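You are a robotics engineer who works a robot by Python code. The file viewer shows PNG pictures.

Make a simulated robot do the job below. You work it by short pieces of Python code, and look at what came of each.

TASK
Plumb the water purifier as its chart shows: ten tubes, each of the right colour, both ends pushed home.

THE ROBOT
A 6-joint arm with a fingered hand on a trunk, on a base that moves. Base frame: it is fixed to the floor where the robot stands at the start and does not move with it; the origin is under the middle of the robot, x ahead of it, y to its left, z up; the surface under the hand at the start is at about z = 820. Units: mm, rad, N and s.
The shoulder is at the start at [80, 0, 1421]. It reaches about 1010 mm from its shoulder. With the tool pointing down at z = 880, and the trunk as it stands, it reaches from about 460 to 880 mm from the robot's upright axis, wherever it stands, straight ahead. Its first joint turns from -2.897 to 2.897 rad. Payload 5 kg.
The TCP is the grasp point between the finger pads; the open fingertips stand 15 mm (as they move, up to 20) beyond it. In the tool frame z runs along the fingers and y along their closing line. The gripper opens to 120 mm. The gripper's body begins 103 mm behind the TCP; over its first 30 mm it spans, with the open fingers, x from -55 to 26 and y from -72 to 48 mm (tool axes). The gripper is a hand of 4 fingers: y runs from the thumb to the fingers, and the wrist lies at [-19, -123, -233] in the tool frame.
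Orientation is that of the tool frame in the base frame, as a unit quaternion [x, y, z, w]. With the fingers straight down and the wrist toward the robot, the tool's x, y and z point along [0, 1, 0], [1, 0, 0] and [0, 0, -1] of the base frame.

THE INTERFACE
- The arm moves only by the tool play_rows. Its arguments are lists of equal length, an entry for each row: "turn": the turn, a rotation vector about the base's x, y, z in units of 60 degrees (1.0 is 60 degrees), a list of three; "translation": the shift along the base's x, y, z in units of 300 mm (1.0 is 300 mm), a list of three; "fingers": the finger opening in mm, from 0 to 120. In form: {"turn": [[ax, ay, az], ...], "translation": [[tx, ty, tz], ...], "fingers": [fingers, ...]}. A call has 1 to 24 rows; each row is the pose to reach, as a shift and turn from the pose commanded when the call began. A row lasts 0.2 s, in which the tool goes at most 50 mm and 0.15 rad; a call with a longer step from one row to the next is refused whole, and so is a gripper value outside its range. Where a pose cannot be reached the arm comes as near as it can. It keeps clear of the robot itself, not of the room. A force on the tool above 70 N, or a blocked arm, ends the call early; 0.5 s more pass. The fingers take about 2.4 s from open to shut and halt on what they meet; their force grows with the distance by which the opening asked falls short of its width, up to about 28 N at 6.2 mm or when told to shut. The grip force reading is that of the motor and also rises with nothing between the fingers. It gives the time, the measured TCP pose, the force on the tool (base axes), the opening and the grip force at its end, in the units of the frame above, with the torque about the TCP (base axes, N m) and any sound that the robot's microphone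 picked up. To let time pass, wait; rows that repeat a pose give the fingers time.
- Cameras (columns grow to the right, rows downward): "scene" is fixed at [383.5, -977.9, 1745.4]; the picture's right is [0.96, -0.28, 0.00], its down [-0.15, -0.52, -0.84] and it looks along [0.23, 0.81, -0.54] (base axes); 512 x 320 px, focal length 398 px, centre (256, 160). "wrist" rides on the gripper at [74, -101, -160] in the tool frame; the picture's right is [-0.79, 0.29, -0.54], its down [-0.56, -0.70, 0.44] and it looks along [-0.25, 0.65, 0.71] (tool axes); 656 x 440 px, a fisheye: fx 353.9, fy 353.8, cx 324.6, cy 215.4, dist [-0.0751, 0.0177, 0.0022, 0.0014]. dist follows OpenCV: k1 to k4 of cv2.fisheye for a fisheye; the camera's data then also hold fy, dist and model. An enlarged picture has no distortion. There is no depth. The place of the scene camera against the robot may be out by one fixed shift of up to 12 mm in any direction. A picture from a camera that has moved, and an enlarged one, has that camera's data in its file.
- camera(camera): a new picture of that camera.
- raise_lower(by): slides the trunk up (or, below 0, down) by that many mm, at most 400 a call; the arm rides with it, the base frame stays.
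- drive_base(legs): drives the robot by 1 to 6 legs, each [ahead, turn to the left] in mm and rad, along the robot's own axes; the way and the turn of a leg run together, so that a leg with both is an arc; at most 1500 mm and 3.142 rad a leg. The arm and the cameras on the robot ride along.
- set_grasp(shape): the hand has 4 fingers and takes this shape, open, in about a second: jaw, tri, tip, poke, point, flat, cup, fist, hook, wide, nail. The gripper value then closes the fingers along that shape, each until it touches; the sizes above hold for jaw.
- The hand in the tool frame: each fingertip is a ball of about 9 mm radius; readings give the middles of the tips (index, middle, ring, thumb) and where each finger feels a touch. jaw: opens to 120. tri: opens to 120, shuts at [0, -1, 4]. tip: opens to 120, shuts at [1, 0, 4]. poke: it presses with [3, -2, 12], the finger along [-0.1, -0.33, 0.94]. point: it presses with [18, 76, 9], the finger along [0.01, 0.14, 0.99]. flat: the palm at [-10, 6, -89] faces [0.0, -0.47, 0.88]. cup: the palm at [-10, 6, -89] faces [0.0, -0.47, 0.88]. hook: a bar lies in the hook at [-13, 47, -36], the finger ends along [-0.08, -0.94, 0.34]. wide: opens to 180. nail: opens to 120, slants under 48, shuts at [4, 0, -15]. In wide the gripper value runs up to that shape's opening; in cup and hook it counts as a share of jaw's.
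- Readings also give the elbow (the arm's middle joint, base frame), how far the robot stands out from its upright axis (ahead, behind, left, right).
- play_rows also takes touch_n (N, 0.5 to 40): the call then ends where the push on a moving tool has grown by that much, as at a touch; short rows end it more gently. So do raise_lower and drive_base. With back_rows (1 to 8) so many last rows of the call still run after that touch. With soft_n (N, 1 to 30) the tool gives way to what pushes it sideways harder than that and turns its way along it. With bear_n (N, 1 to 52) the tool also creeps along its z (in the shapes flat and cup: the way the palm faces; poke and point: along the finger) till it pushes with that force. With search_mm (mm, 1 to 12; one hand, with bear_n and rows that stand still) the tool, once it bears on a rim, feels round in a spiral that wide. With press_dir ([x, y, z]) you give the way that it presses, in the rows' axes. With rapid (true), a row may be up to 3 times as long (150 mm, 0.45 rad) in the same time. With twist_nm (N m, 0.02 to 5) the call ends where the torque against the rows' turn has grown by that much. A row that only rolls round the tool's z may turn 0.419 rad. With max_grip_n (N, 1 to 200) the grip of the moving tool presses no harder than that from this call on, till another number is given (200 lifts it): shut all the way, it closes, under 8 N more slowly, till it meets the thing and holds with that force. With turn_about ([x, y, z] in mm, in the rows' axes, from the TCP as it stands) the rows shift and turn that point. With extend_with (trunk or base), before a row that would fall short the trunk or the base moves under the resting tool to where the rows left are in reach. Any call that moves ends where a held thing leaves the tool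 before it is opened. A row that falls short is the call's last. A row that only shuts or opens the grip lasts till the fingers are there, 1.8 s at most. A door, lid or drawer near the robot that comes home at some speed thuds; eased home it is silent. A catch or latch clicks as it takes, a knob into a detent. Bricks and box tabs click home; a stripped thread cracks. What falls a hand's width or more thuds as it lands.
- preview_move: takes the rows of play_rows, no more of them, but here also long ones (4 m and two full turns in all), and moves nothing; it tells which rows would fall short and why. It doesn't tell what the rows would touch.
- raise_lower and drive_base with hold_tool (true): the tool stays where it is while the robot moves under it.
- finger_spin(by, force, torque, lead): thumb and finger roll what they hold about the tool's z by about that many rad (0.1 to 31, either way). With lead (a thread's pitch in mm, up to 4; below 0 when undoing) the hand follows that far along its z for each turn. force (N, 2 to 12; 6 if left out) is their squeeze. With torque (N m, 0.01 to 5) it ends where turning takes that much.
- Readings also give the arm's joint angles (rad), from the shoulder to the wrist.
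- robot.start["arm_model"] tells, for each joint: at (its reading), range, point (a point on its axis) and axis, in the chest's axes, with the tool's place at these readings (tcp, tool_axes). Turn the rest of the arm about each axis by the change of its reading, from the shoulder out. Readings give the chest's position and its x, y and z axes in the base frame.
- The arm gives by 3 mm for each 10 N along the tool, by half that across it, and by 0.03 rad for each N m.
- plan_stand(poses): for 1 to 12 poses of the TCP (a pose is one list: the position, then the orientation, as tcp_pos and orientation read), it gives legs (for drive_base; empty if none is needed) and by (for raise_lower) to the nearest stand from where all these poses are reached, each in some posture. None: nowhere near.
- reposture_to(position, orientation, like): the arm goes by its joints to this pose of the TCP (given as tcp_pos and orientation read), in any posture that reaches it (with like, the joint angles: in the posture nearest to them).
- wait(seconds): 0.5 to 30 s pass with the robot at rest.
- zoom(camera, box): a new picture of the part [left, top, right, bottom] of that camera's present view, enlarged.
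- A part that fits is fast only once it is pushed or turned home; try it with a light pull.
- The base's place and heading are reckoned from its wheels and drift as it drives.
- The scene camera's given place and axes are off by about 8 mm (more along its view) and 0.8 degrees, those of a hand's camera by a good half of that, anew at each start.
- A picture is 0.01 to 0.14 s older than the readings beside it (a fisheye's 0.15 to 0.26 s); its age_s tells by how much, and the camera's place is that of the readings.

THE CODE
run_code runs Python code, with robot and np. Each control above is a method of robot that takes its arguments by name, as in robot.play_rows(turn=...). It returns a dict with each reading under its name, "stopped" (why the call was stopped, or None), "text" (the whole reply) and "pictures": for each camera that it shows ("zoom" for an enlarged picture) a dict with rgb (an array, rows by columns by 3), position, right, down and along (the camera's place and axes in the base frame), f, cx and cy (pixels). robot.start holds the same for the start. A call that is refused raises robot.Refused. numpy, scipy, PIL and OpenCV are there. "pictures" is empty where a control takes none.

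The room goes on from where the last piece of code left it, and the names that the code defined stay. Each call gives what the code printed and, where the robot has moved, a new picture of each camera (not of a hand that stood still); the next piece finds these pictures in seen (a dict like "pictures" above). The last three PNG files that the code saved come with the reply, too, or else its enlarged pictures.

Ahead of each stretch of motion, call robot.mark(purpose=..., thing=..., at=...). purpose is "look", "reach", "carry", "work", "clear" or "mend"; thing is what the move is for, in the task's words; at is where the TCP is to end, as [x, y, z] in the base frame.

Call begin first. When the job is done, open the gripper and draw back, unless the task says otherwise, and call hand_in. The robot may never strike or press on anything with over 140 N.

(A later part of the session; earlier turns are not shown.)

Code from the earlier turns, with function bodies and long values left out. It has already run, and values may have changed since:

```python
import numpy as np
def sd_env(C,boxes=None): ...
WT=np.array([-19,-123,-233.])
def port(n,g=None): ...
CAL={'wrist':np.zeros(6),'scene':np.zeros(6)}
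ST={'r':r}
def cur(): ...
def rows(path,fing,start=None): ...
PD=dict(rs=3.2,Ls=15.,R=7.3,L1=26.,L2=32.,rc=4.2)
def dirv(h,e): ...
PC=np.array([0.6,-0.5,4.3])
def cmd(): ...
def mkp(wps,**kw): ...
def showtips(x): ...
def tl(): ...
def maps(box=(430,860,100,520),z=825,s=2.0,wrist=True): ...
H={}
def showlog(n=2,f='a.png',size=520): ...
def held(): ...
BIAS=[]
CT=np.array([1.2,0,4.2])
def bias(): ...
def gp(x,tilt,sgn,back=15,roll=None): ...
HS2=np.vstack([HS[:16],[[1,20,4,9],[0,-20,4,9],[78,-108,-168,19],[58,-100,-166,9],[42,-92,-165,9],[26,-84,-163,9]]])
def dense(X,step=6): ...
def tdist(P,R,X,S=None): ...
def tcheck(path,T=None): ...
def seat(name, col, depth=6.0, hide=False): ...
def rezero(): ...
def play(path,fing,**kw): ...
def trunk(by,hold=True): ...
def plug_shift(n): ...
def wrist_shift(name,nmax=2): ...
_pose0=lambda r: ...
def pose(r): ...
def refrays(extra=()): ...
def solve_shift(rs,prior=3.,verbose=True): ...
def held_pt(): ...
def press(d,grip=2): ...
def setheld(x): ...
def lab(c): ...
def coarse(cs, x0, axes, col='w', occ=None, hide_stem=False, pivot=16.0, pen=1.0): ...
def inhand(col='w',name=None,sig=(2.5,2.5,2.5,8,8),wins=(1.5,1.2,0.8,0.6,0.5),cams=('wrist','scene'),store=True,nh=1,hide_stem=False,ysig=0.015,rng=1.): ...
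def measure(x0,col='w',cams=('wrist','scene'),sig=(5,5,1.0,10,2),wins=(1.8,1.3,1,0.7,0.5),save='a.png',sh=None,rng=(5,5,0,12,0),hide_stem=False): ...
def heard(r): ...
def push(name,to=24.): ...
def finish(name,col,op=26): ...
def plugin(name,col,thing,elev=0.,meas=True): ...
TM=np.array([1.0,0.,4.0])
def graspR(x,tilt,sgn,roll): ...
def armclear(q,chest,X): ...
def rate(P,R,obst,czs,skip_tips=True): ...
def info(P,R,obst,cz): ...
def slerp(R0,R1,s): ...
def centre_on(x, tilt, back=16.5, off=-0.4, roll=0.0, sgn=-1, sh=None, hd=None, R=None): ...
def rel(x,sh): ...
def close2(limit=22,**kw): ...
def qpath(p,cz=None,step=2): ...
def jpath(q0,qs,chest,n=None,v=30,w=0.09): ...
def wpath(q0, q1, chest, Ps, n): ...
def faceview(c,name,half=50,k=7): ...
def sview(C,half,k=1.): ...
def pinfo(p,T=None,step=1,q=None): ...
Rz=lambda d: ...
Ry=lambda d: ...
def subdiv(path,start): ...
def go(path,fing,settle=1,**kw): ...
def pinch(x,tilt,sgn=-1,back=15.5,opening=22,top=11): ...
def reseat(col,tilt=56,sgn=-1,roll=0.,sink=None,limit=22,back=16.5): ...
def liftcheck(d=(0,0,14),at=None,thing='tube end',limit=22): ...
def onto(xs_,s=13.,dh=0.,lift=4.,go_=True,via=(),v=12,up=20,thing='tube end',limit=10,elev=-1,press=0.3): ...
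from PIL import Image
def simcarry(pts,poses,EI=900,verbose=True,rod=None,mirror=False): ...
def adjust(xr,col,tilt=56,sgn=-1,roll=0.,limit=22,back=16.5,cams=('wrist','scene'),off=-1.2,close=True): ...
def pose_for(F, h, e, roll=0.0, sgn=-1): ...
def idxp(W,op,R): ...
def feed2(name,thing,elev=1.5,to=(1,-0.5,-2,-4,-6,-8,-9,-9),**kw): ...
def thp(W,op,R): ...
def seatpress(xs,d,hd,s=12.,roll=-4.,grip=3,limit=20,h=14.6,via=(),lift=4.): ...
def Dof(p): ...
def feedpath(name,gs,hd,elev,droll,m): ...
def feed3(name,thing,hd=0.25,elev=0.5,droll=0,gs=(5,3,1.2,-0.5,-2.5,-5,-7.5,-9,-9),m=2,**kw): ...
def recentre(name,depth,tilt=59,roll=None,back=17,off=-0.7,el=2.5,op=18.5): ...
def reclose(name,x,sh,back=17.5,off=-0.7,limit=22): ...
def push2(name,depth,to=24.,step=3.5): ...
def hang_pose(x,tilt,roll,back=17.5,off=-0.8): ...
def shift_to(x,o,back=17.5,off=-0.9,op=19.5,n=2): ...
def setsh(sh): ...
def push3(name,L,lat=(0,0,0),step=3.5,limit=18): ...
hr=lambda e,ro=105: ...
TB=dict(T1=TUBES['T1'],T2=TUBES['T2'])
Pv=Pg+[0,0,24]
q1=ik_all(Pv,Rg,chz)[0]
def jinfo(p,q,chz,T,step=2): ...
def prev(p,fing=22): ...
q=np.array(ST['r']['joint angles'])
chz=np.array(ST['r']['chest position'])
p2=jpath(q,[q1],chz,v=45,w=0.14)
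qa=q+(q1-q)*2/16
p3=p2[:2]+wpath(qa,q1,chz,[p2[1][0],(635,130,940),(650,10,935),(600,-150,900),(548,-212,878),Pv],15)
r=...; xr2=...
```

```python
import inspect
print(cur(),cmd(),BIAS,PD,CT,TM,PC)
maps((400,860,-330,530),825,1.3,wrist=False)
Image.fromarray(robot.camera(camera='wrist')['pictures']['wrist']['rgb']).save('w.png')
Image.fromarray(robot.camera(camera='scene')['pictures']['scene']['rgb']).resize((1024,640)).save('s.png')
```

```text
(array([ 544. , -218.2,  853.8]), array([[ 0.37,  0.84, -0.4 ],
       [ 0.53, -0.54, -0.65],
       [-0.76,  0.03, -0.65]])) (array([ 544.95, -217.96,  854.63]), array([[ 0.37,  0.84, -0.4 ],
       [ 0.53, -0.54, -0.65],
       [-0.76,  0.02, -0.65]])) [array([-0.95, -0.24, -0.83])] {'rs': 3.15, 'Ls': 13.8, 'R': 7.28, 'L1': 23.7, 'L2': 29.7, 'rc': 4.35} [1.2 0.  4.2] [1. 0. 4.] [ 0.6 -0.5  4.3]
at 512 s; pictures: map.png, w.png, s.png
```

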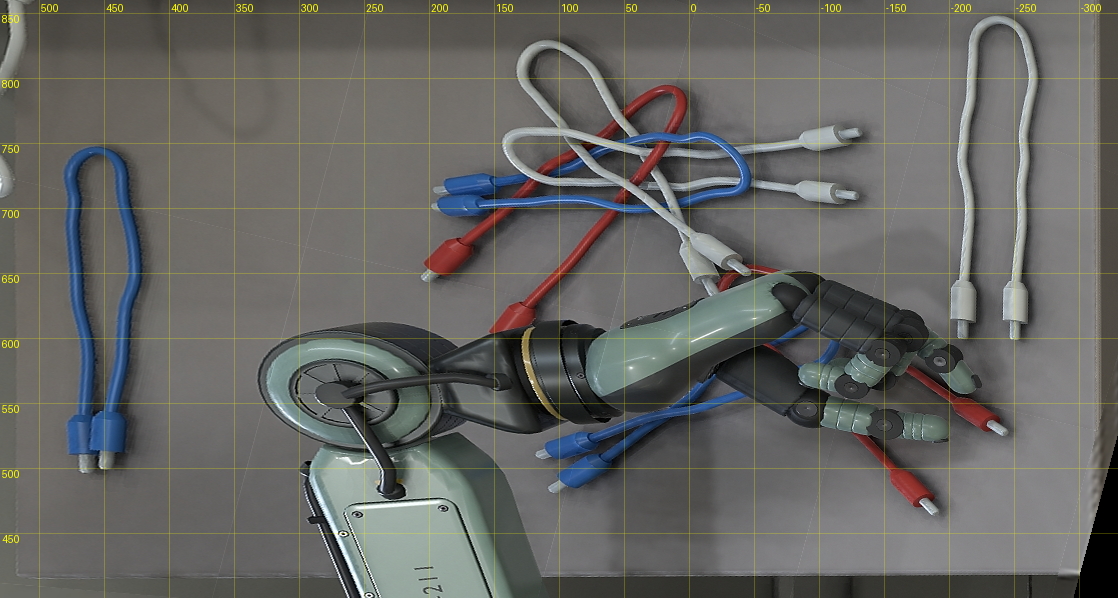

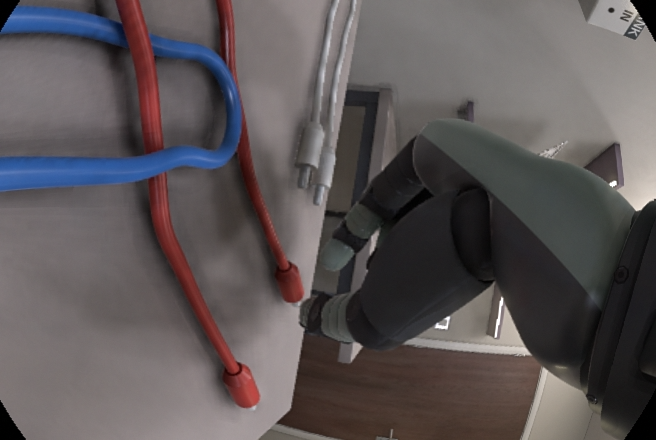

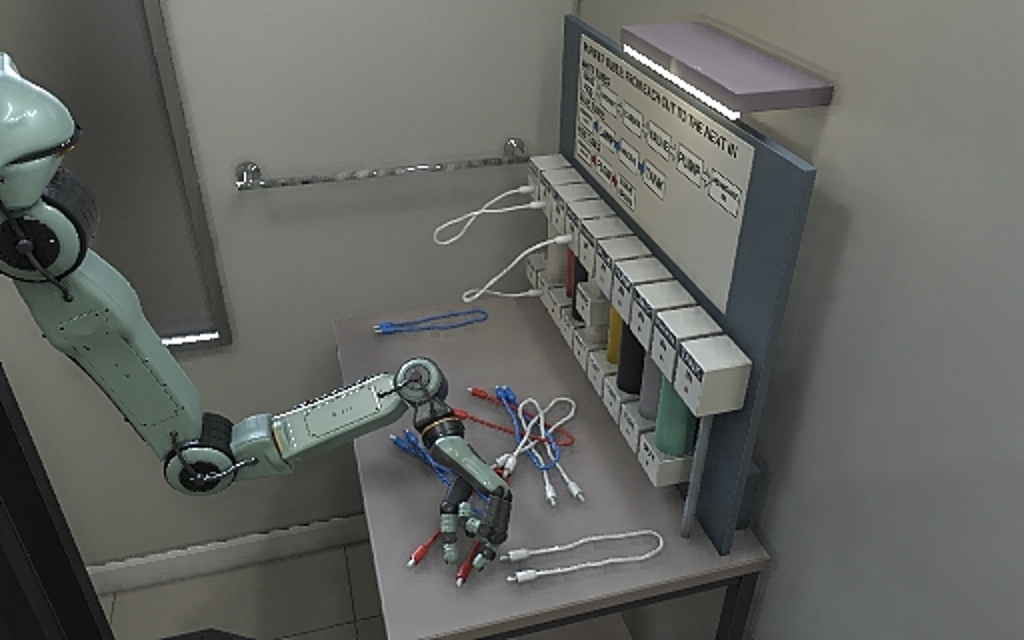

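```python
print(CAL)
xs=measure([534.3,-233.6,827.3,-122.9,0],'r',cams=('scene',),sig=(5,5,0.2,10,0.5),save='a.png')
xw=measure([531.1,-237.6,827.3,-122.9,0],'r',cams=('wrist',),sig=(5,5,0.2,10,0.5),save='b.png')
```

```text
{'wrist': array([-3.9 ,  4.48, -5.72,  0.01,  0.  , -0.  ]), 'scene': array([  9.81,  -8.36, -14.39,  -0.  ,  -0.  ,  -0.01])}
plug [ 534.32 -233.61  827.3  -123.01   -0.11] [(0.97, 93)] sd [0.06 0.18 0.2  0.18 0.33]
plug [ 531.04 -233.97  827.34 -123.03    0.16] [(0.82, 85)] sd [0.12 0.64 0.19 0.33 0.24]
at 512 s; pictures: a.png, b.png
```

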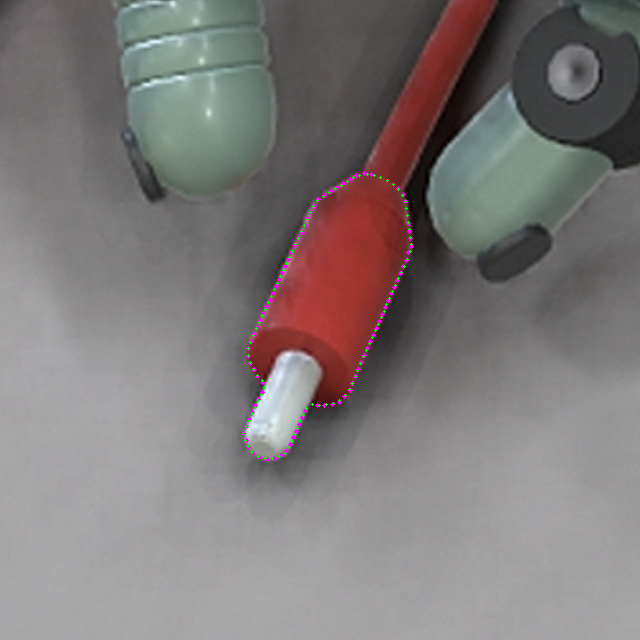

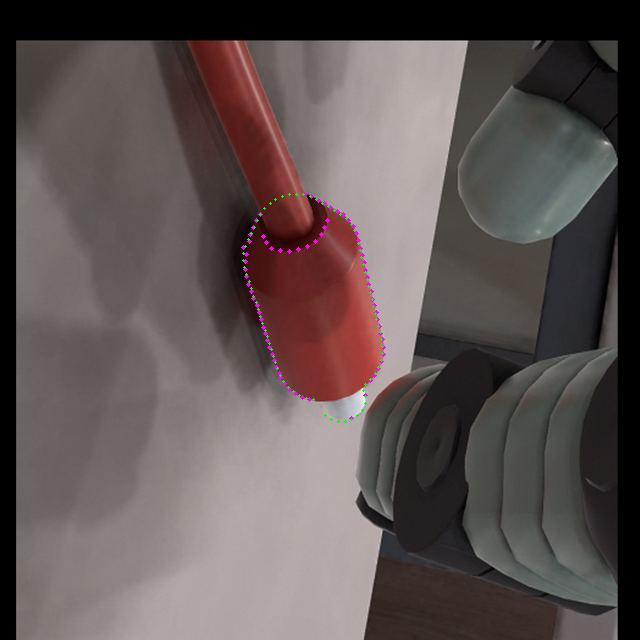

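```python
xr2=np.array([532.3,-233.9,827.3,-123,0])
Pg,Rg=gp(xr2,50,-1,15.5)
robot.mark(purpose='reach',thing='red tube end (FLOW OUT to DRAIN)',at=Pg.round().tolist())
ok=pinch(xr2,50,top=15); print(ok)
```

```text
down stopped in row 7: [542.4, -218.6, 833.3] [0.3, -0.6, 1.0]
  tips (fwd,left,up) [-15.47  19.85   2.79 -13.94 -20.47   3.2 ] touch [None, array([ -7.76, -24.23,  -7.46])]
  tips (fwd,left,up) [-17.64  15.66   1.97 -15.06 -13.33   4.38] touch [array([-13.06,  13.71,  -1.98]), array([-16.48,  -6.04,   1.74])]
   idx [3.2, 13.2, 4.4] thb [-1.0, -15.7, 4.1] touch [3.2, 11.1, 10.4] [2.1, -8.5, 4.9] gap 8.0 grip 4.6
pinch [-15.99   1.9    3.55]
True
at 515 s; pictures: scene, wrist
```

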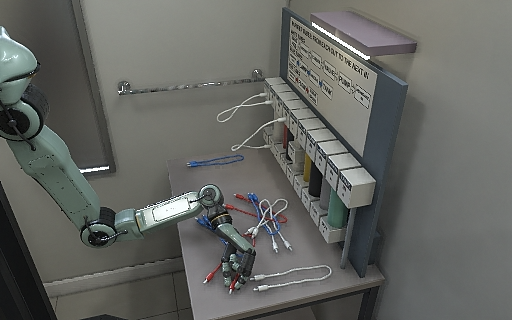

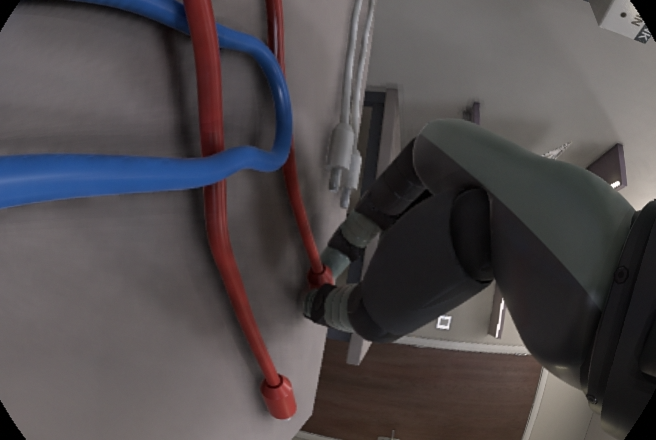

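```python
P1,R1=pose_for([527,-300,831],-100,0,0); P2,R2=pose_for([522,-353,823.5],-90,0,0)
Pc,Rc=cmd()
p=mkp([(Pc+[0,0,4],Rc),(P1,R1),(P2,R2)],v=18,w=0.1); pinfo(p,TB); print(Dof(p)); prev(p)
```

```text
0  [ 544. -222.  836.] [ 0.03  0.16  1.68 -1.   -1.48  0.13] arm 105 env 4 
1  [ 542. -230.  838.] [ 0.06  0.14  1.72 -0.97 -1.43  0.07] arm 108 env 6 
2  [ 539. -244.  838.] [ 0.1   0.09  1.78 -0.91 -1.34 -0.02] arm 110 env 6 
3  [ 536. -258.  838.] [ 0.16  0.05  1.83 -0.84 -1.25 -0.13] arm 113 env 6 
4  [ 533. -272.  838.] [ 0.22  0.02  1.87 -0.74 -1.16 -0.25] arm 118 env 6 
5  [ 530. -287.  837.] [ 0.29 -0.01  1.9  -0.65 -1.07 -0.37] arm 120 env 5 
6  [ 528. -302.  835.] [ 0.35 -0.02  1.91 -0.55 -1.01 -0.48] arm 121 env 3 
7  [ 525. -318.  833.] [ 0.42 -0.03  1.91 -0.45 -0.95 -0.6 ] arm 122 env 9 
8  [ 523. -330.  831.] [ 0.47 -0.03  1.91 -0.36 -0.91 -0.69] arm 123 env 11 
9  [ 523. -334.  831.] [ 0.49 -0.03  1.91 -0.33 -0.9  -0.73] arm 122 env 13 
559.6265981947572
preview: every row is in reach
fingertips at the last pose, as now bent (base frame): [[534.0, -337.0, 824.0], [517.0, -294.0, 878.0], [513.0, -301.0, 900.0], [506.0, -337.0, 826.0]]
at 515 s; pictures: scene, wrist
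```

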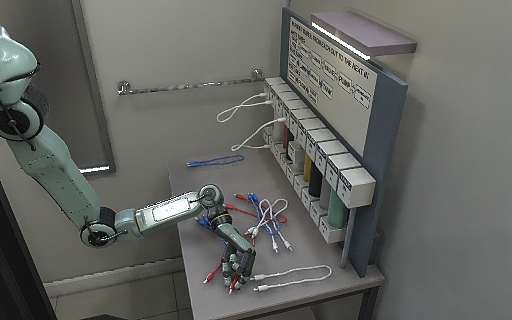

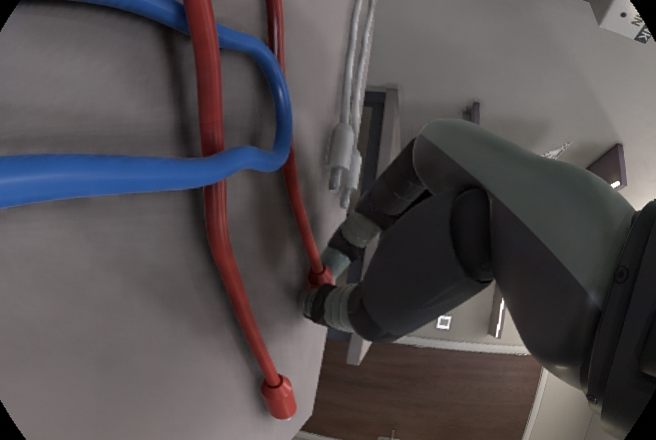

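```python
P1,R1=pose_for([524,-305,831],-106,0,0); P2,R2=pose_for([519,-353,822.5],-98,-3,0)
Pc,Rc=cmd()
p=mkp([(Pc+[0,0,4],Rc),(P1,R1),(P2,R2)],v=20,w=0.1)
robot.mark(purpose='carry',thing='red tube end (FLOW OUT to DRAIN)',at=P2.round().tolist())
r=go(p,0,max_grip_n=20); tl(); print(held(),r['wrist_force'],heard(r))
x,q=inhand('r',None,nh=0); showlog(1,'a.png')
maps((400,860,-400,200),825,1.3,wrist=False)
```

```text
idx [3.2, 13.2, 4.4] thb [0.8, -15.5, 3.5] touch [3.9, 7.0, 6.1] [2.4, -7.1, 4.8] gap 6.8 grip 9.0
True [0.2, 0.7, 0.5] []
held [ 517.17 -353.35  820.17  -99.44   -4.59] [(0.81, 48), (0.47, 17)] sh [0. 0. 0.] pinch 16.9 behind, 4.7 above, tilt 51 yaw -1.1
at 518 s; pictures: scene, wrist, a.png, map.png
```

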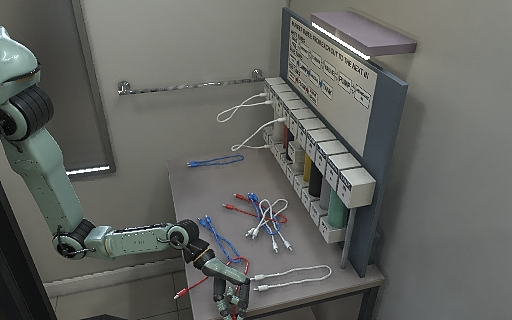

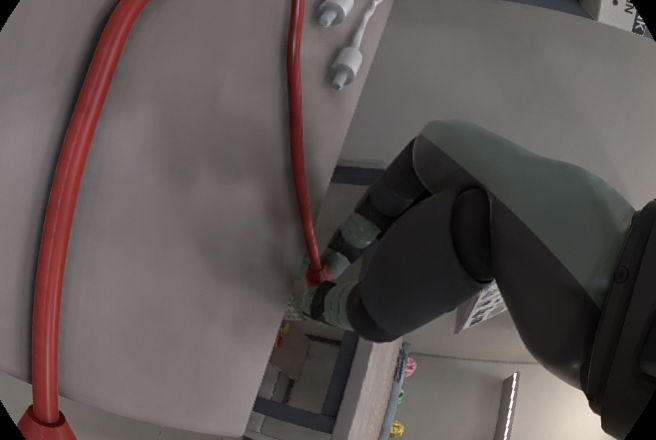

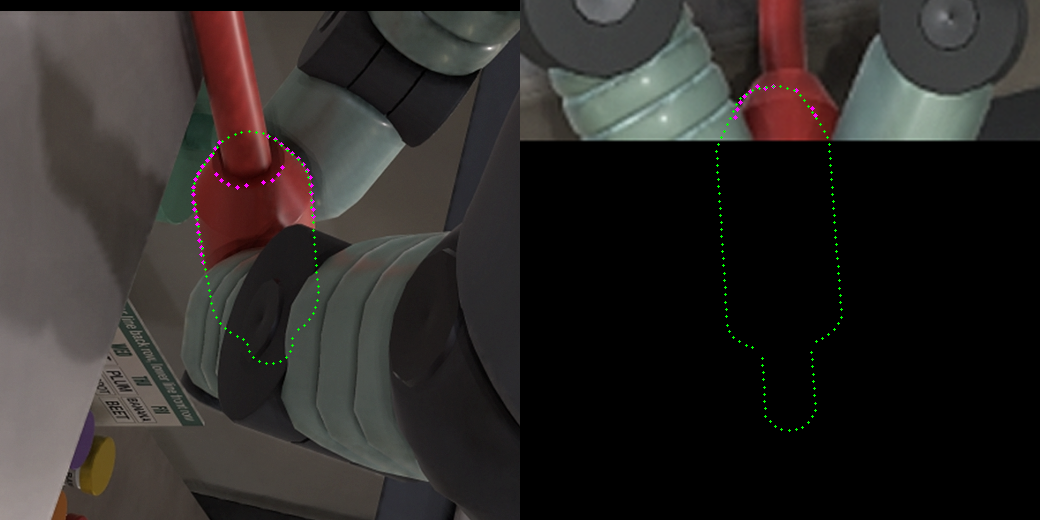

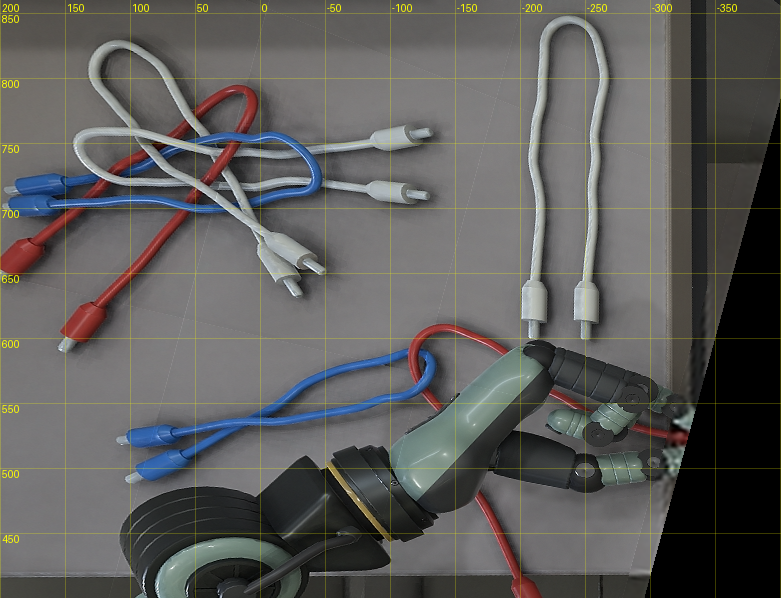

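```python
robot.mark(purpose='reach',thing='red tube end (FLOW OUT to DRAIN)',at=(cmd()[0]-[0,0,5]).round().tolist())
r=play([cmd()]*2,20); tl(); print(heard(r))
xe=measure(x,'r',cams=('wrist',),sig=(4,4,2.5,8,5),rng=(3,5,3,10,6)); o=rel(xe,H['sh'])
```

```text
idx [1.0, 18.9, 5.8] thb [0.3, -20.6, 3.8] touch None None gap 17.4 grip 0.0
[]
plug [ 510.94 -348.43  819.17 -110.19   -6.77] [(0.89, 61)] sd [1.09 2.53 0.87 1.45 0.61]
  tips: 14.5 behind, 4.1 to +y, 5.8 above; tilt 52 yaw -12
at 519 s; pictures: scene, wrist, a.png
```

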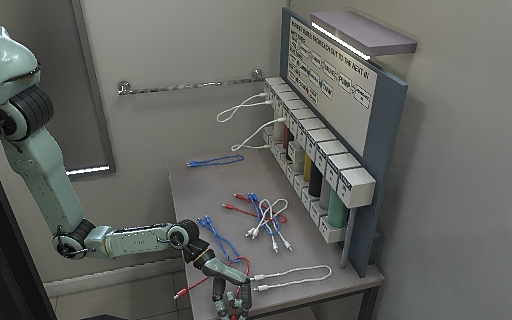

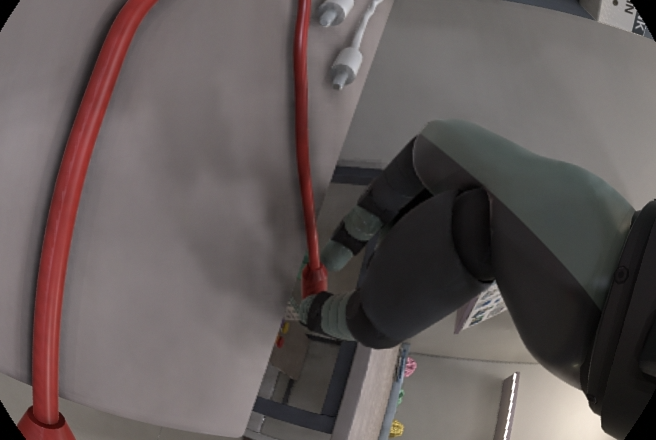

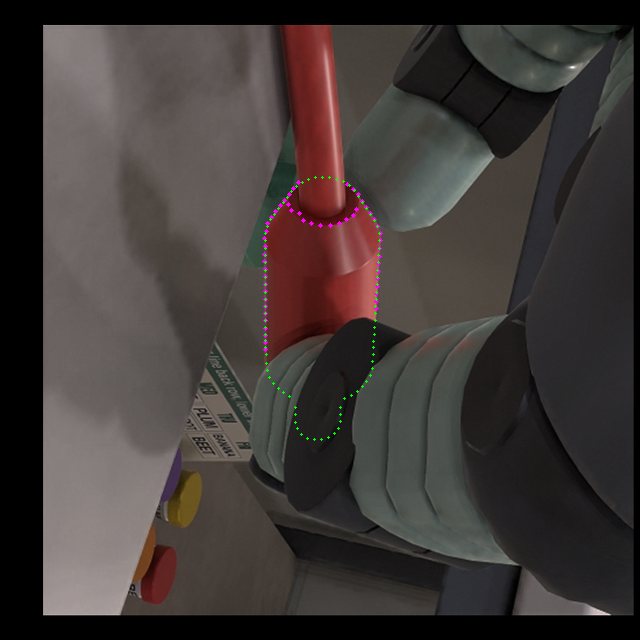

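```python
Pn,Rn=centre_on(xe,57,back=17.,off=-1.2,hd=-109)
p=mkp([(Pn,Rn)],v=4,w=0.09); pinfo(p,TB)
r=play(p+p[-1:],21); tl()
xe2=measure(xe,'r',cams=('wrist',),sig=(4,4,1.0,8,3),rng=(3,4,2,8,4)); o=rel(xe2,H['sh'])
```

```text
0  [ 522. -334.  830.] [ 0.43  0.02  1.87 -0.5  -1.01 -0.49] arm 121 env 14 
1  [ 521. -332.  827.] [ 0.39  0.03  1.84 -0.61 -1.04 -0.38] arm 115 env 10 
2  [ 520. -331.  825.] [ 0.35  0.05  1.8  -0.71 -1.08 -0.28] arm 108 env 7 
3  [ 520. -330.  824.] [ 0.34  0.05  1.79 -0.74 -1.1  -0.24] arm 106 env 6 
   idx [1.0, 18.9, 5.8] thb [-1.2, -19.7, 2.8] touch None [7.9, -26.9, -7.5] gap 20.3 grip 0.1
plug [ 510.06 -349.4   819.92 -111.13   -6.84] [(0.76, 51)] sd [0.73 2.56 0.59 1.28 0.59]
  tips: 18.1 behind, 0.2 to +y, -2.1 above; tilt 57 yaw -2
at 521 s; pictures: scene, wrist, a.png
```

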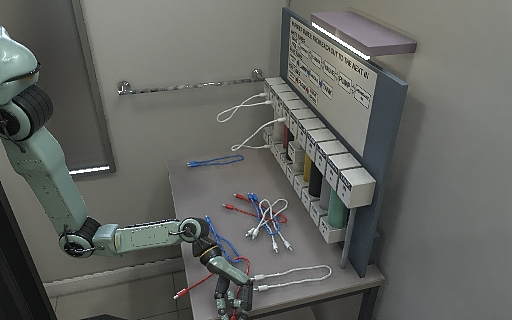

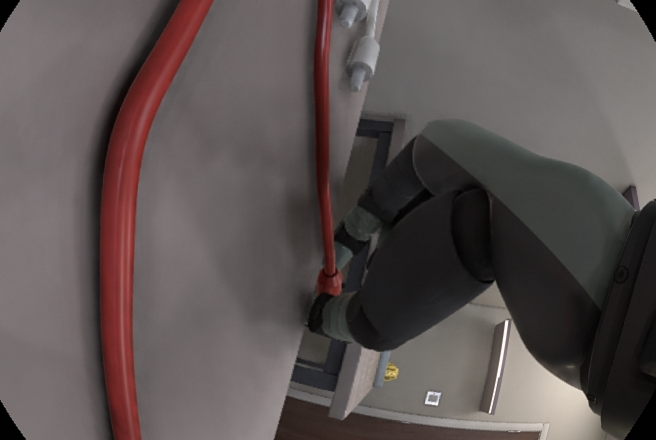

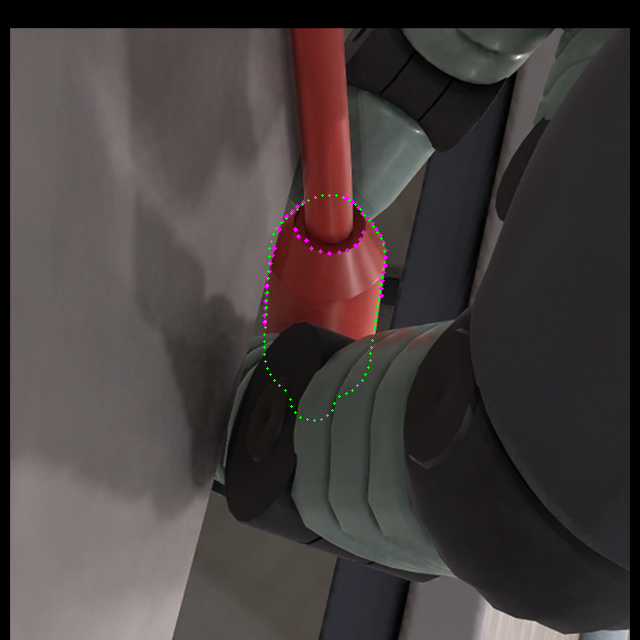

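```python
Pc,Rc=cmd(); d=dirv(-110,0)*1.0+[0,0,0.8]
r=play([(Pc+d,Rc),(Pc+d,Rc)],[19,0],max_grip_n=12); tl()
r=play([cmd()],0,max_grip_n=12); tl(); print(held())
setheld(xe2); x,q=inhand('r',None,nh=0,cams=('wrist',)); showlog(1,'a.png')
```

```text
idx [1.9, 12.6, 4.0] thb [0.1, -16.9, 2.4] touch [1.7, 5.8, 2.8] [0.8, -11.3, -0.9] gap 18.1 grip 5.4
   idx [2.8, 12.2, 4.0] thb [-0.1, -17.6, 2.2] touch [1.7, 5.3, 2.7] [1.2, -12.1, 1.0] gap 17.3 grip 5.6
True
held [ 509.01 -344.05  820.96 -109.28   -6.47] [(0.69, 45)] sh [0.12 0.02 0.87] pinch 12.1 behind, -3.6 above, tilt 57 yaw -0.6
at 523 s; pictures: scene, wrist, a.png
```

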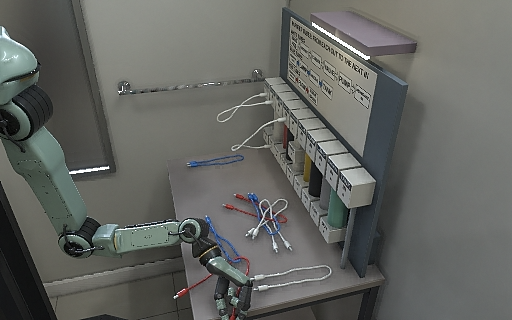

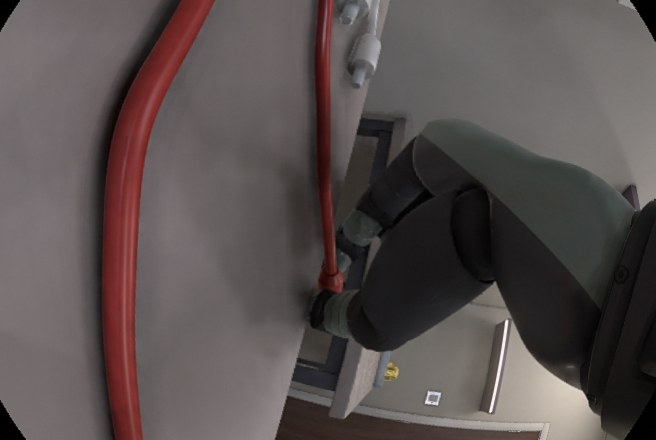

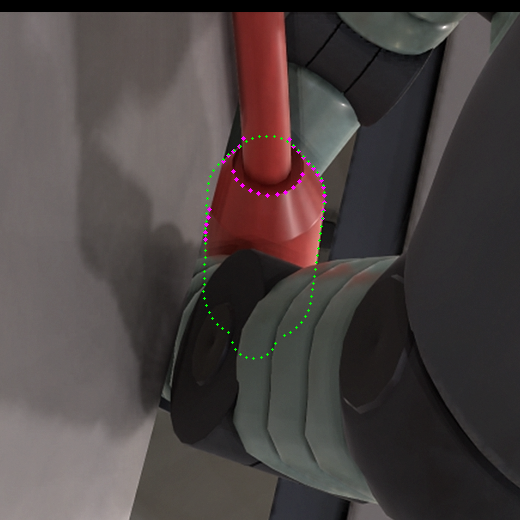

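```python
Pc,Rc=cmd(); robot.mark(purpose='carry',thing='red tube end (FLOW OUT to DRAIN)',at=(Pc+[0,40,250]).round().tolist())
r=play([(Pc+[0,0,h],Rc) for h in (2.5,6,10)],0,max_grip_n=13); tl(); print(held())
setheld(np.r_[xe2[:3]+[0,0,10],xe2[3:]]); x,q=inhand('r',None,nh=0,cams=('wrist',)); showlog(1,'a.png')
```

```text
idx [2.8, 12.2, 4.0] thb [0.1, -17.2, 1.3] touch [1.8, 6.1, 2.6] [-0.7, -9.4, 2.2] gap 17.1 grip 5.9
True
held [ 510.19 -346.01  830.17 -109.25   -5.27] [(0.76, 45)] sh [-0.73 -0.93 -1.27] pinch 14.2 behind, -3.0 above, tilt 56 yaw -0.7
at 524 s; pictures: scene, wrist, a.png
```

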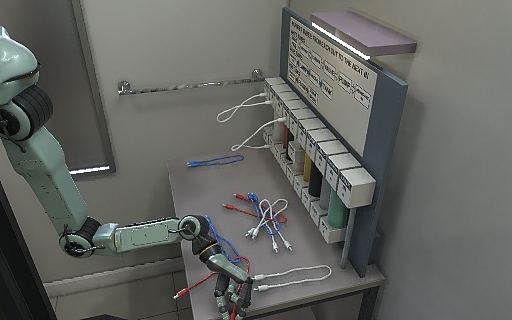

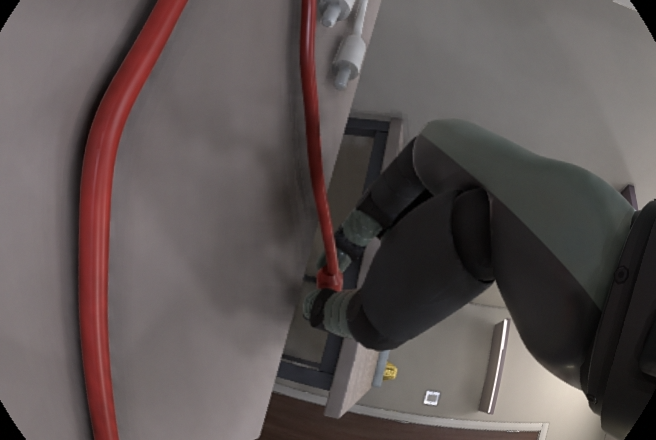

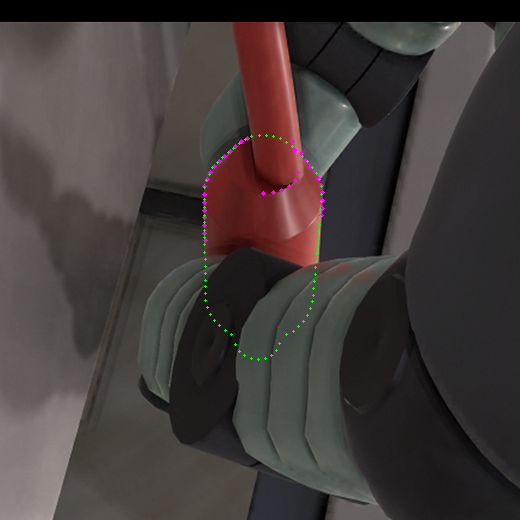

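```python
W=[pose_for([545,-315,930],-92,5,-25),pose_for([620,-240,1080],-68,15,-60),pose_for([680,-160,1190],-45,20,-75)]
p=mkp(W,v=42,w=0.13); pinfo(p,TB); print(Dof(p))
W2=[pose_for([720,100,1150],-15,15,-70),pose_for([730,300,960],-5,5,-40),pose_for([760,440,905],0,0,-20),pose_for(port('b0')-[32,0,0],0,0,-20)]
p2=mkp(W2,v=45,w=0.13,start=p[-1]); pinfo(p+p2,TB,2); print(Dof(p2))
```

```text
0  [ 522. -329.  842.] [ 0.34  0.07  1.82 -0.72 -1.14 -0.32] arm 119 env 20 
1  [ 527. -323.  859.] [ 0.32  0.09  1.85 -0.7  -1.21 -0.45] arm 130 env 33 
2  [ 534. -315.  881.] [ 0.29  0.13  1.88 -0.69 -1.29 -0.6 ] arm 142 env 48 
3  [ 541. -308.  903.] [ 0.27  0.17  1.89 -0.68 -1.38 -0.75] arm 152 env 66 
4  [ 548. -300.  926.] [ 0.24  0.22  1.91 -0.68 -1.46 -0.9 ] arm 157 env 86 
5  [ 559. -288.  951.] [ 0.19  0.27  1.9  -0.71 -1.54 -1.03] arm 159 env 107 
6  [ 571. -275.  978.] [ 0.15  0.32  1.89 -0.77 -1.61 -1.15] arm 160 env 130 
7  [ 584. -261. 1005.] [ 0.1   0.38  1.86 -0.82 -1.67 -1.27] arm 158 env 151 
8  [ 597. -248. 1033.] [ 0.06  0.44  1.84 -0.87 -1.72 -1.4 ] arm 158 env 169 
9  [ 609. -234. 1060.] [ 0.02  0.49  1.81 -0.92 -1.76 -1.53] arm 156 env 156 
10  [ 623. -216. 1089.] [-0.03  0.53  1.8  -0.97 -1.78 -1.66] arm 158 env 147 
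11  [ 639. -195. 1120.] [-0.08  0.56  1.8  -1.01 -1.77 -1.78] arm 161 env 140 
12  [ 655. -173. 1151.] [-0.12  0.6   1.81 -1.04 -1.76 -1.9 ] arm 165 env 133 
13  [ 667. -156. 1176.] [-0.16  0.63  1.82 -1.05 -1.75 -2.  ] arm 169 env 124 
14  [ 672. -149. 1186.] [-0.17  0.64  1.82 -1.05 -1.74 -2.04] arm 171 env 121 
528.3904975542938
0  [ 522. -329.  842.] [ 0.34  0.07  1.82 -0.72 -1.14 -0.32] arm 119 env 20 
2  [ 534. -315.  881.] [ 0.29  0.13  1.88 -0.69 -1.29 -0.6 ] arm 142 env 48 
4  [ 548. -300.  926.] [ 0.24  0.22  1.91 -0.68 -1.46 -0.9 ] arm 157 env 86 
6  [ 571. -275.  978.] [ 0.15  0.32  1.89 -0.77 -1.61 -1.15] arm 160 env 130 
8  [ 597. -248. 1033.] [ 0.06  0.44  1.84 -0.87 -1.72 -1.4 ] arm 158 env 169 
10  [ 623. -216. 1089.] [-0.03  0.53  1.8  -0.97 -1.78 -1.66] arm 158 env 147 
12  [ 655. -173. 1151.] [-0.12  0.6   1.81 -1.04 -1.76 -1.9 ] arm 165 env 133 
14  [ 672. -149. 1186.] [-0.17  0.64  1.82 -1.05 -1.74 -2.04] arm 171 env 121 
16  [ 678. -104. 1179.] [-0.24  0.62  1.85 -1.02 -1.75 -2.05] arm 170 env 119 
18  [ 690.  -20. 1166.] [-0.36  0.6   1.87 -0.95 -1.75 -2.06] arm 171 env 117 
20  [ 701.   65. 1153.] [-0.47  0.6   1.86 -0.87 -1.73 -2.05] arm 176 env 116 
22  [ 708.  138. 1116.] [-0.55  0.58  1.82 -0.75 -1.69 -1.95] arm 179 env 117 
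24  [ 711.  201. 1056.] [-0.59  0.55  1.76 -0.59 -1.6  -1.78] arm 180 env 122 T2 -5
26  [714. 264. 997.] [-0.61  0.52  1.67 -0.44 -1.46 -1.64] arm 181 env 123 T1 22 T2 -6
28  [722. 333. 949.] [-0.63  0.53  1.52 -0.29 -1.27 -1.52] arm 178 env 102 T1 -18 T2 -0
30  [740. 411. 919.] [-0.65  0.61  1.3  -0.14 -1.06 -1.43] arm 179 env 79 T1 -34 T2 28
32  [787. 454. 912.] [-0.63  0.77  0.97 -0.06 -0.85 -1.43] arm 164 env 48 T1 -29
33  [799. 457. 913.] [-0.63  0.82  0.88 -0.06 -0.81 -1.43] arm 160 env 36 T1 -32
708.6699561920001
at 524 s; pictures: none, as the robot has not moved
```

```python
print(HS2.round()); print(TB['T1'].round()); print(TB['T2'].round()); print(WT)
ch=np.array(ST['r']['chest position'])
for roll in range(-90,91,15):
    P,R=pose_for(port('b0')-[2,0,0],0,0,roll)
    d1=tdist(P,R,dense(TB['T1'])); d2=tdist(P,R,dense(TB['T2']))
    print(roll,'wrist',(P+R@WT).round(),'D %.0f'%Dof([(P,R)]),'env %.0f'%(sd_env(HS2[:,:3]@R.T+P)-HS2[:,3]).min(),'T1 %.0f ball %d'%d1[:2],d1[2].round(),'T2 %.0f ball %d'%d2[:2])
```

```text
[[   3.   35.  -15.   11.]
 [   6.   45.  -45.   12.]
 [  10.   35.  -95.   15.]
 [   0.  -38.  -22.   12.]
 [   0.  -45.  -65.   16.]
 [   0.  -35. -100.   25.]
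 [ -14.   42.  -30.   11.]
 [ -12.   12.  -33.   11.]
 [ -42.   30.  -36.   12.]
 [ -36.   -2.  -45.   12.]
 [ -45.   30.  -95.   15.]
 [ -15.   10. -110.   40.]
 [ -15.  -35. -130.   42.]
 [ -19.  -70. -165.   45.]
 [ -19.  -95. -195.   45.]
 [ -19. -123. -233.   62.]
 [   1.   20.    4.    9.]
 [   0.  -20.    4.    9.]
 [  78. -108. -168.   19.]
 [  58. -100. -166.    9.]
 [  42.  -92. -165.    9.]
 [  26.  -84. -163.    9.]]
[[ 846.  379. 1110.]
 [ 816.  379. 1110.]
 [ 796.  380. 1108.]
 [ 776.  381. 1106.]
 [ 756.  382. 1103.]
 [ 737.  384. 1099.]
 [ 718.  387. 1092.]
 [ 701.  390. 1083.]
 [ 683.  393. 1073.]
 [ 666.  395. 1063.]
 [ 650.  397. 1052.]
 [ 637.  399. 1037.]
 [ 639.  405. 1019.]
 [ 656.  412. 1011.]
 [ 675.  418. 1016.]
 [ 690.  422. 1028.]
 [ 703.  427. 1043.]
 [ 715.  431. 1058.]
 [ 728.  436. 1073.]
 [ 743.  441. 1085.]
 [ 759.  446. 1096.]
 [ 777.  451. 1103.]
 [ 797.  454. 1108.]
 [ 816.  456. 1111.]
 [ 846.  456. 1110.]]
[[ 846.  379.  910.]
 [ 816.  379.  910.]
 [ 797.  376.  913.]
 [ 780.  368.  918.]
 [ 764.  358.  925.]
 [ 748.  349.  933.]
 [ 733.  339.  941.]
 [ 718.  329.  950.]
 [ 703.  320.  958.]
 [ 686.  312.  965.]
 [ 670.  302.  971.]
 [ 658.  288.  977.]
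 [ 655.  270.  983.]
 [ 665.  257.  993.]
 [ 681.  255. 1003.]
 [ 697.  254. 1015.]
 [ 712.  250. 1028.]
 [ 724.  244. 1042.]
 [ 737.  239. 1056.]
 [ 751.  237. 1070.]
 [ 766.  236. 1083.]
 [ 781.  232. 1095.]
 [ 798.  227. 1104.]
 [ 817.  225. 1110.]
 [ 847.  225. 1110.]]
[ -19. -123. -233.]
-90 wrist [ 649.  603. 1036.] D 882 env -5 T1 52 ball 18 [ 673.  417. 1016.] T2 64 ball 16
-75 wrist [ 649.  566. 1070.] D 846 env -6 T1 25 ball 18 [ 662.  414. 1013.] T2 61 ball 17
-60 wrist [ 649.  522. 1093.] D 810 env 6 T1 -2 ball 18 [ 651.  410. 1013.] T2 56 ball 17
-45 wrist [ 649.  473. 1104.] D 776 env 6 T1 -14 ball 18 [ 646.  408. 1015.] T2 52 ball 17
-30 wrist [ 649.  423. 1102.] D 747 env 6 T1 -25 ball 13 [ 707.  428. 1048.] T2 46 ball 3
-15 wrist [ 649.  375. 1087.] D 726 env 6 T1 -38 ball 13 [ 700.  425. 1039.] T2 36 ball 3
0 wrist [ 649.  332. 1060.] D 715 env 6 T1 -9 ball 13 [ 687.  421. 1026.] T2 28 ball 3
15 wrist [ 649.  298. 1023.] D 715 env 6 T1 17 ball 12 [ 687.  421. 1026.] T2 -17 ball 15
30 wrist [649. 275. 979.] D 727 env 6 T1 29 ball 11 [ 692.  423. 1030.] T2 -58 ball 15
45 wrist [649. 264. 930.] D 749 env 6 T1 36 ball 11 [ 692.  423. 1030.] T2 -33 ball 13
60 wrist [649. 266. 880.] D 778 env -5 T1 49 ball 11 [ 687.  421. 1026.] T2 -21 ball 12
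75 wrist [649. 282. 832.] D 812 env -50 T1 64 ball 11 [ 678.  419. 1019.] T2 -7 ball 12
90 wrist [649. 308. 789.] D 849 env -71 T1 79 ball 2 [ 683.  420. 1022.] T2 -15 ball 11
at 524 s; pictures: none, as the robot has not moved
```

```python
W=[pose_for([545,-315,930],-92,5,-25),pose_for([610,-235,1070],-68,15,-55),pose_for([655,-150,1150],-48,20,-65)]
p=mkp(W,v=42,w=0.13)
robot.mark(purpose='carry',thing='red tube end (FLOW OUT to DRAIN)',at=p[-1][0].round().tolist())
r=go(p,0,max_grip_n=22); tl(); print(held(),r['wrist_force'],heard(r),r['stopped'])
Image.fromarray(sview([600,-130,960],260,0.6)).save('a.png')
```

```text
idx [2.8, 12.5, 4.6] thb [0.5, -16.5, 2.6] touch [1.6, 6.3, 3.0] [-1.6, -8.3, 2.9] gap 12.5 grip 10.1
True [0.0, -0.2, -0.2] [] None
at 527 s; pictures: scene, wrist, a.png
```

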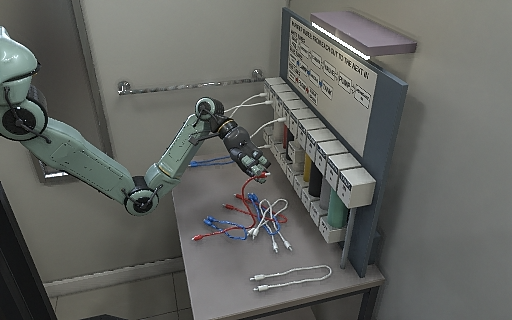

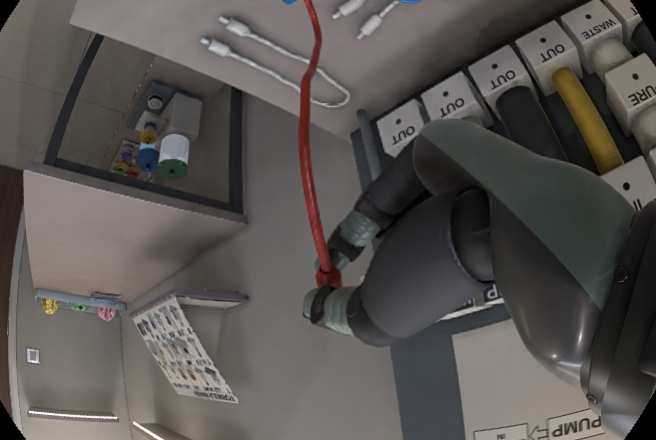

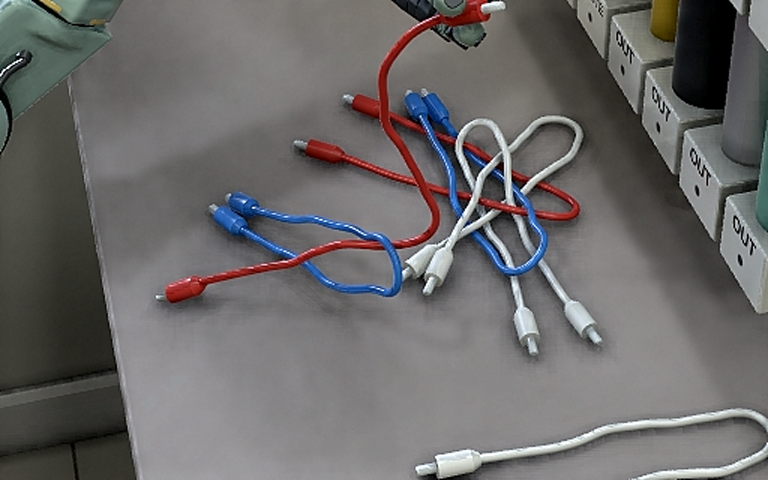

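```python
W=[pose_for([690,-110,1240],-40,25,-70),pose_for([720,-40,1310],-30,30,-70)]
p=mkp(W,v=35,w=0.13); pinfo(p,TB); print(Dof(p))
robot.mark(purpose='carry',thing='red tube end (FLOW OUT to DRAIN)',at=p[-1][0].round().tolist())
r=go(p,0,max_grip_n=22); tl(); print(held(),r['wrist_force'],heard(r),r['stopped'])
Image.fromarray(sview([600,-50,980],280,0.6)).save('a.png')
```

```text
0  [ 651. -135. 1154.] [-0.19  0.54  1.94 -0.98 -1.74 -1.91] arm 160 env 141 
1  [ 659. -125. 1176.] [-0.21  0.58  1.93 -1.   -1.73 -1.95] arm 164 env 134 
2  [ 671. -113. 1205.] [-0.23  0.62  1.92 -1.02 -1.72 -2.  ] arm 170 env 127 
3  [ 681.  -98. 1232.] [-0.25  0.67  1.91 -1.04 -1.7  -2.05] arm 178 env 126 
4  [ 691.  -78. 1256.] [-0.28  0.7   1.91 -1.04 -1.69 -2.09] arm 185 env 130 
5  [ 701.  -56. 1279.] [-0.32  0.73  1.9  -1.03 -1.67 -2.11] arm 193 env 135 
6  [ 708.  -39. 1296.] [-0.34  0.76  1.9  -1.02 -1.65 -2.14] arm 200 env 140 
7  [ 711.  -32. 1303.] [-0.35  0.77  1.9  -1.02 -1.64 -2.14] arm 203 env 142 
500.50245367919734
   idx [1.9, 12.2, 4.4] thb [0.5, -16.5, 2.6] touch [1.4, 5.2, 1.7] [-1.0, -7.9, 2.5] gap 11.7 grip 9.9
True [0.3, 0.3, -0.3] [] None
at 529 s; pictures: scene, wrist, a.png
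```

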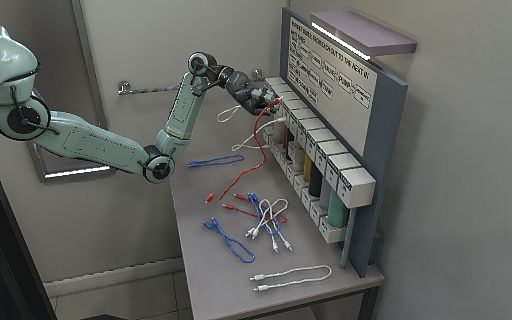

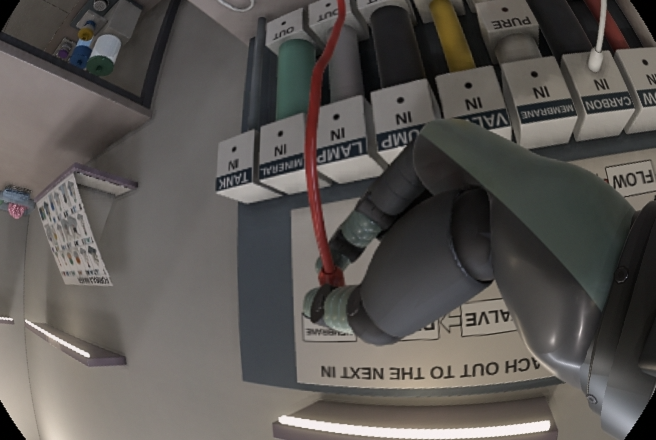

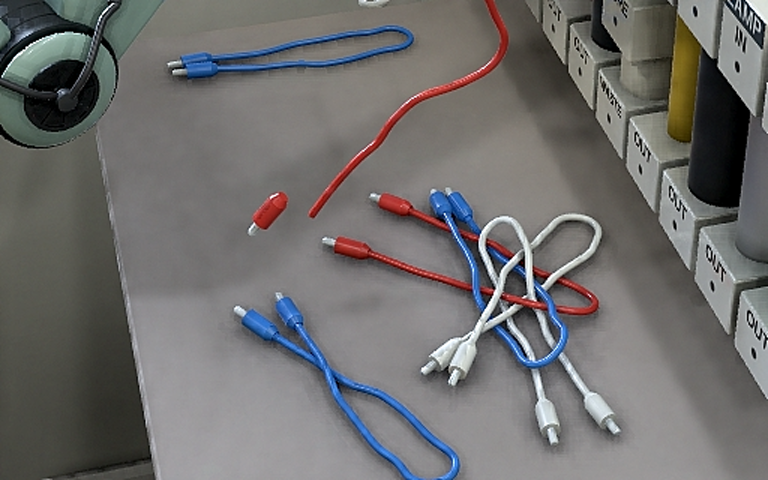

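```python
Image.fromarray(sview([600,-50,980],280,0.6)).save('a.png')
Image.fromarray(robot.camera(camera='scene')['pictures']['scene']['rgb']).resize((1024,640)).save('s.png')
```

```text
at 531 s; pictures: a.png, s.png
```

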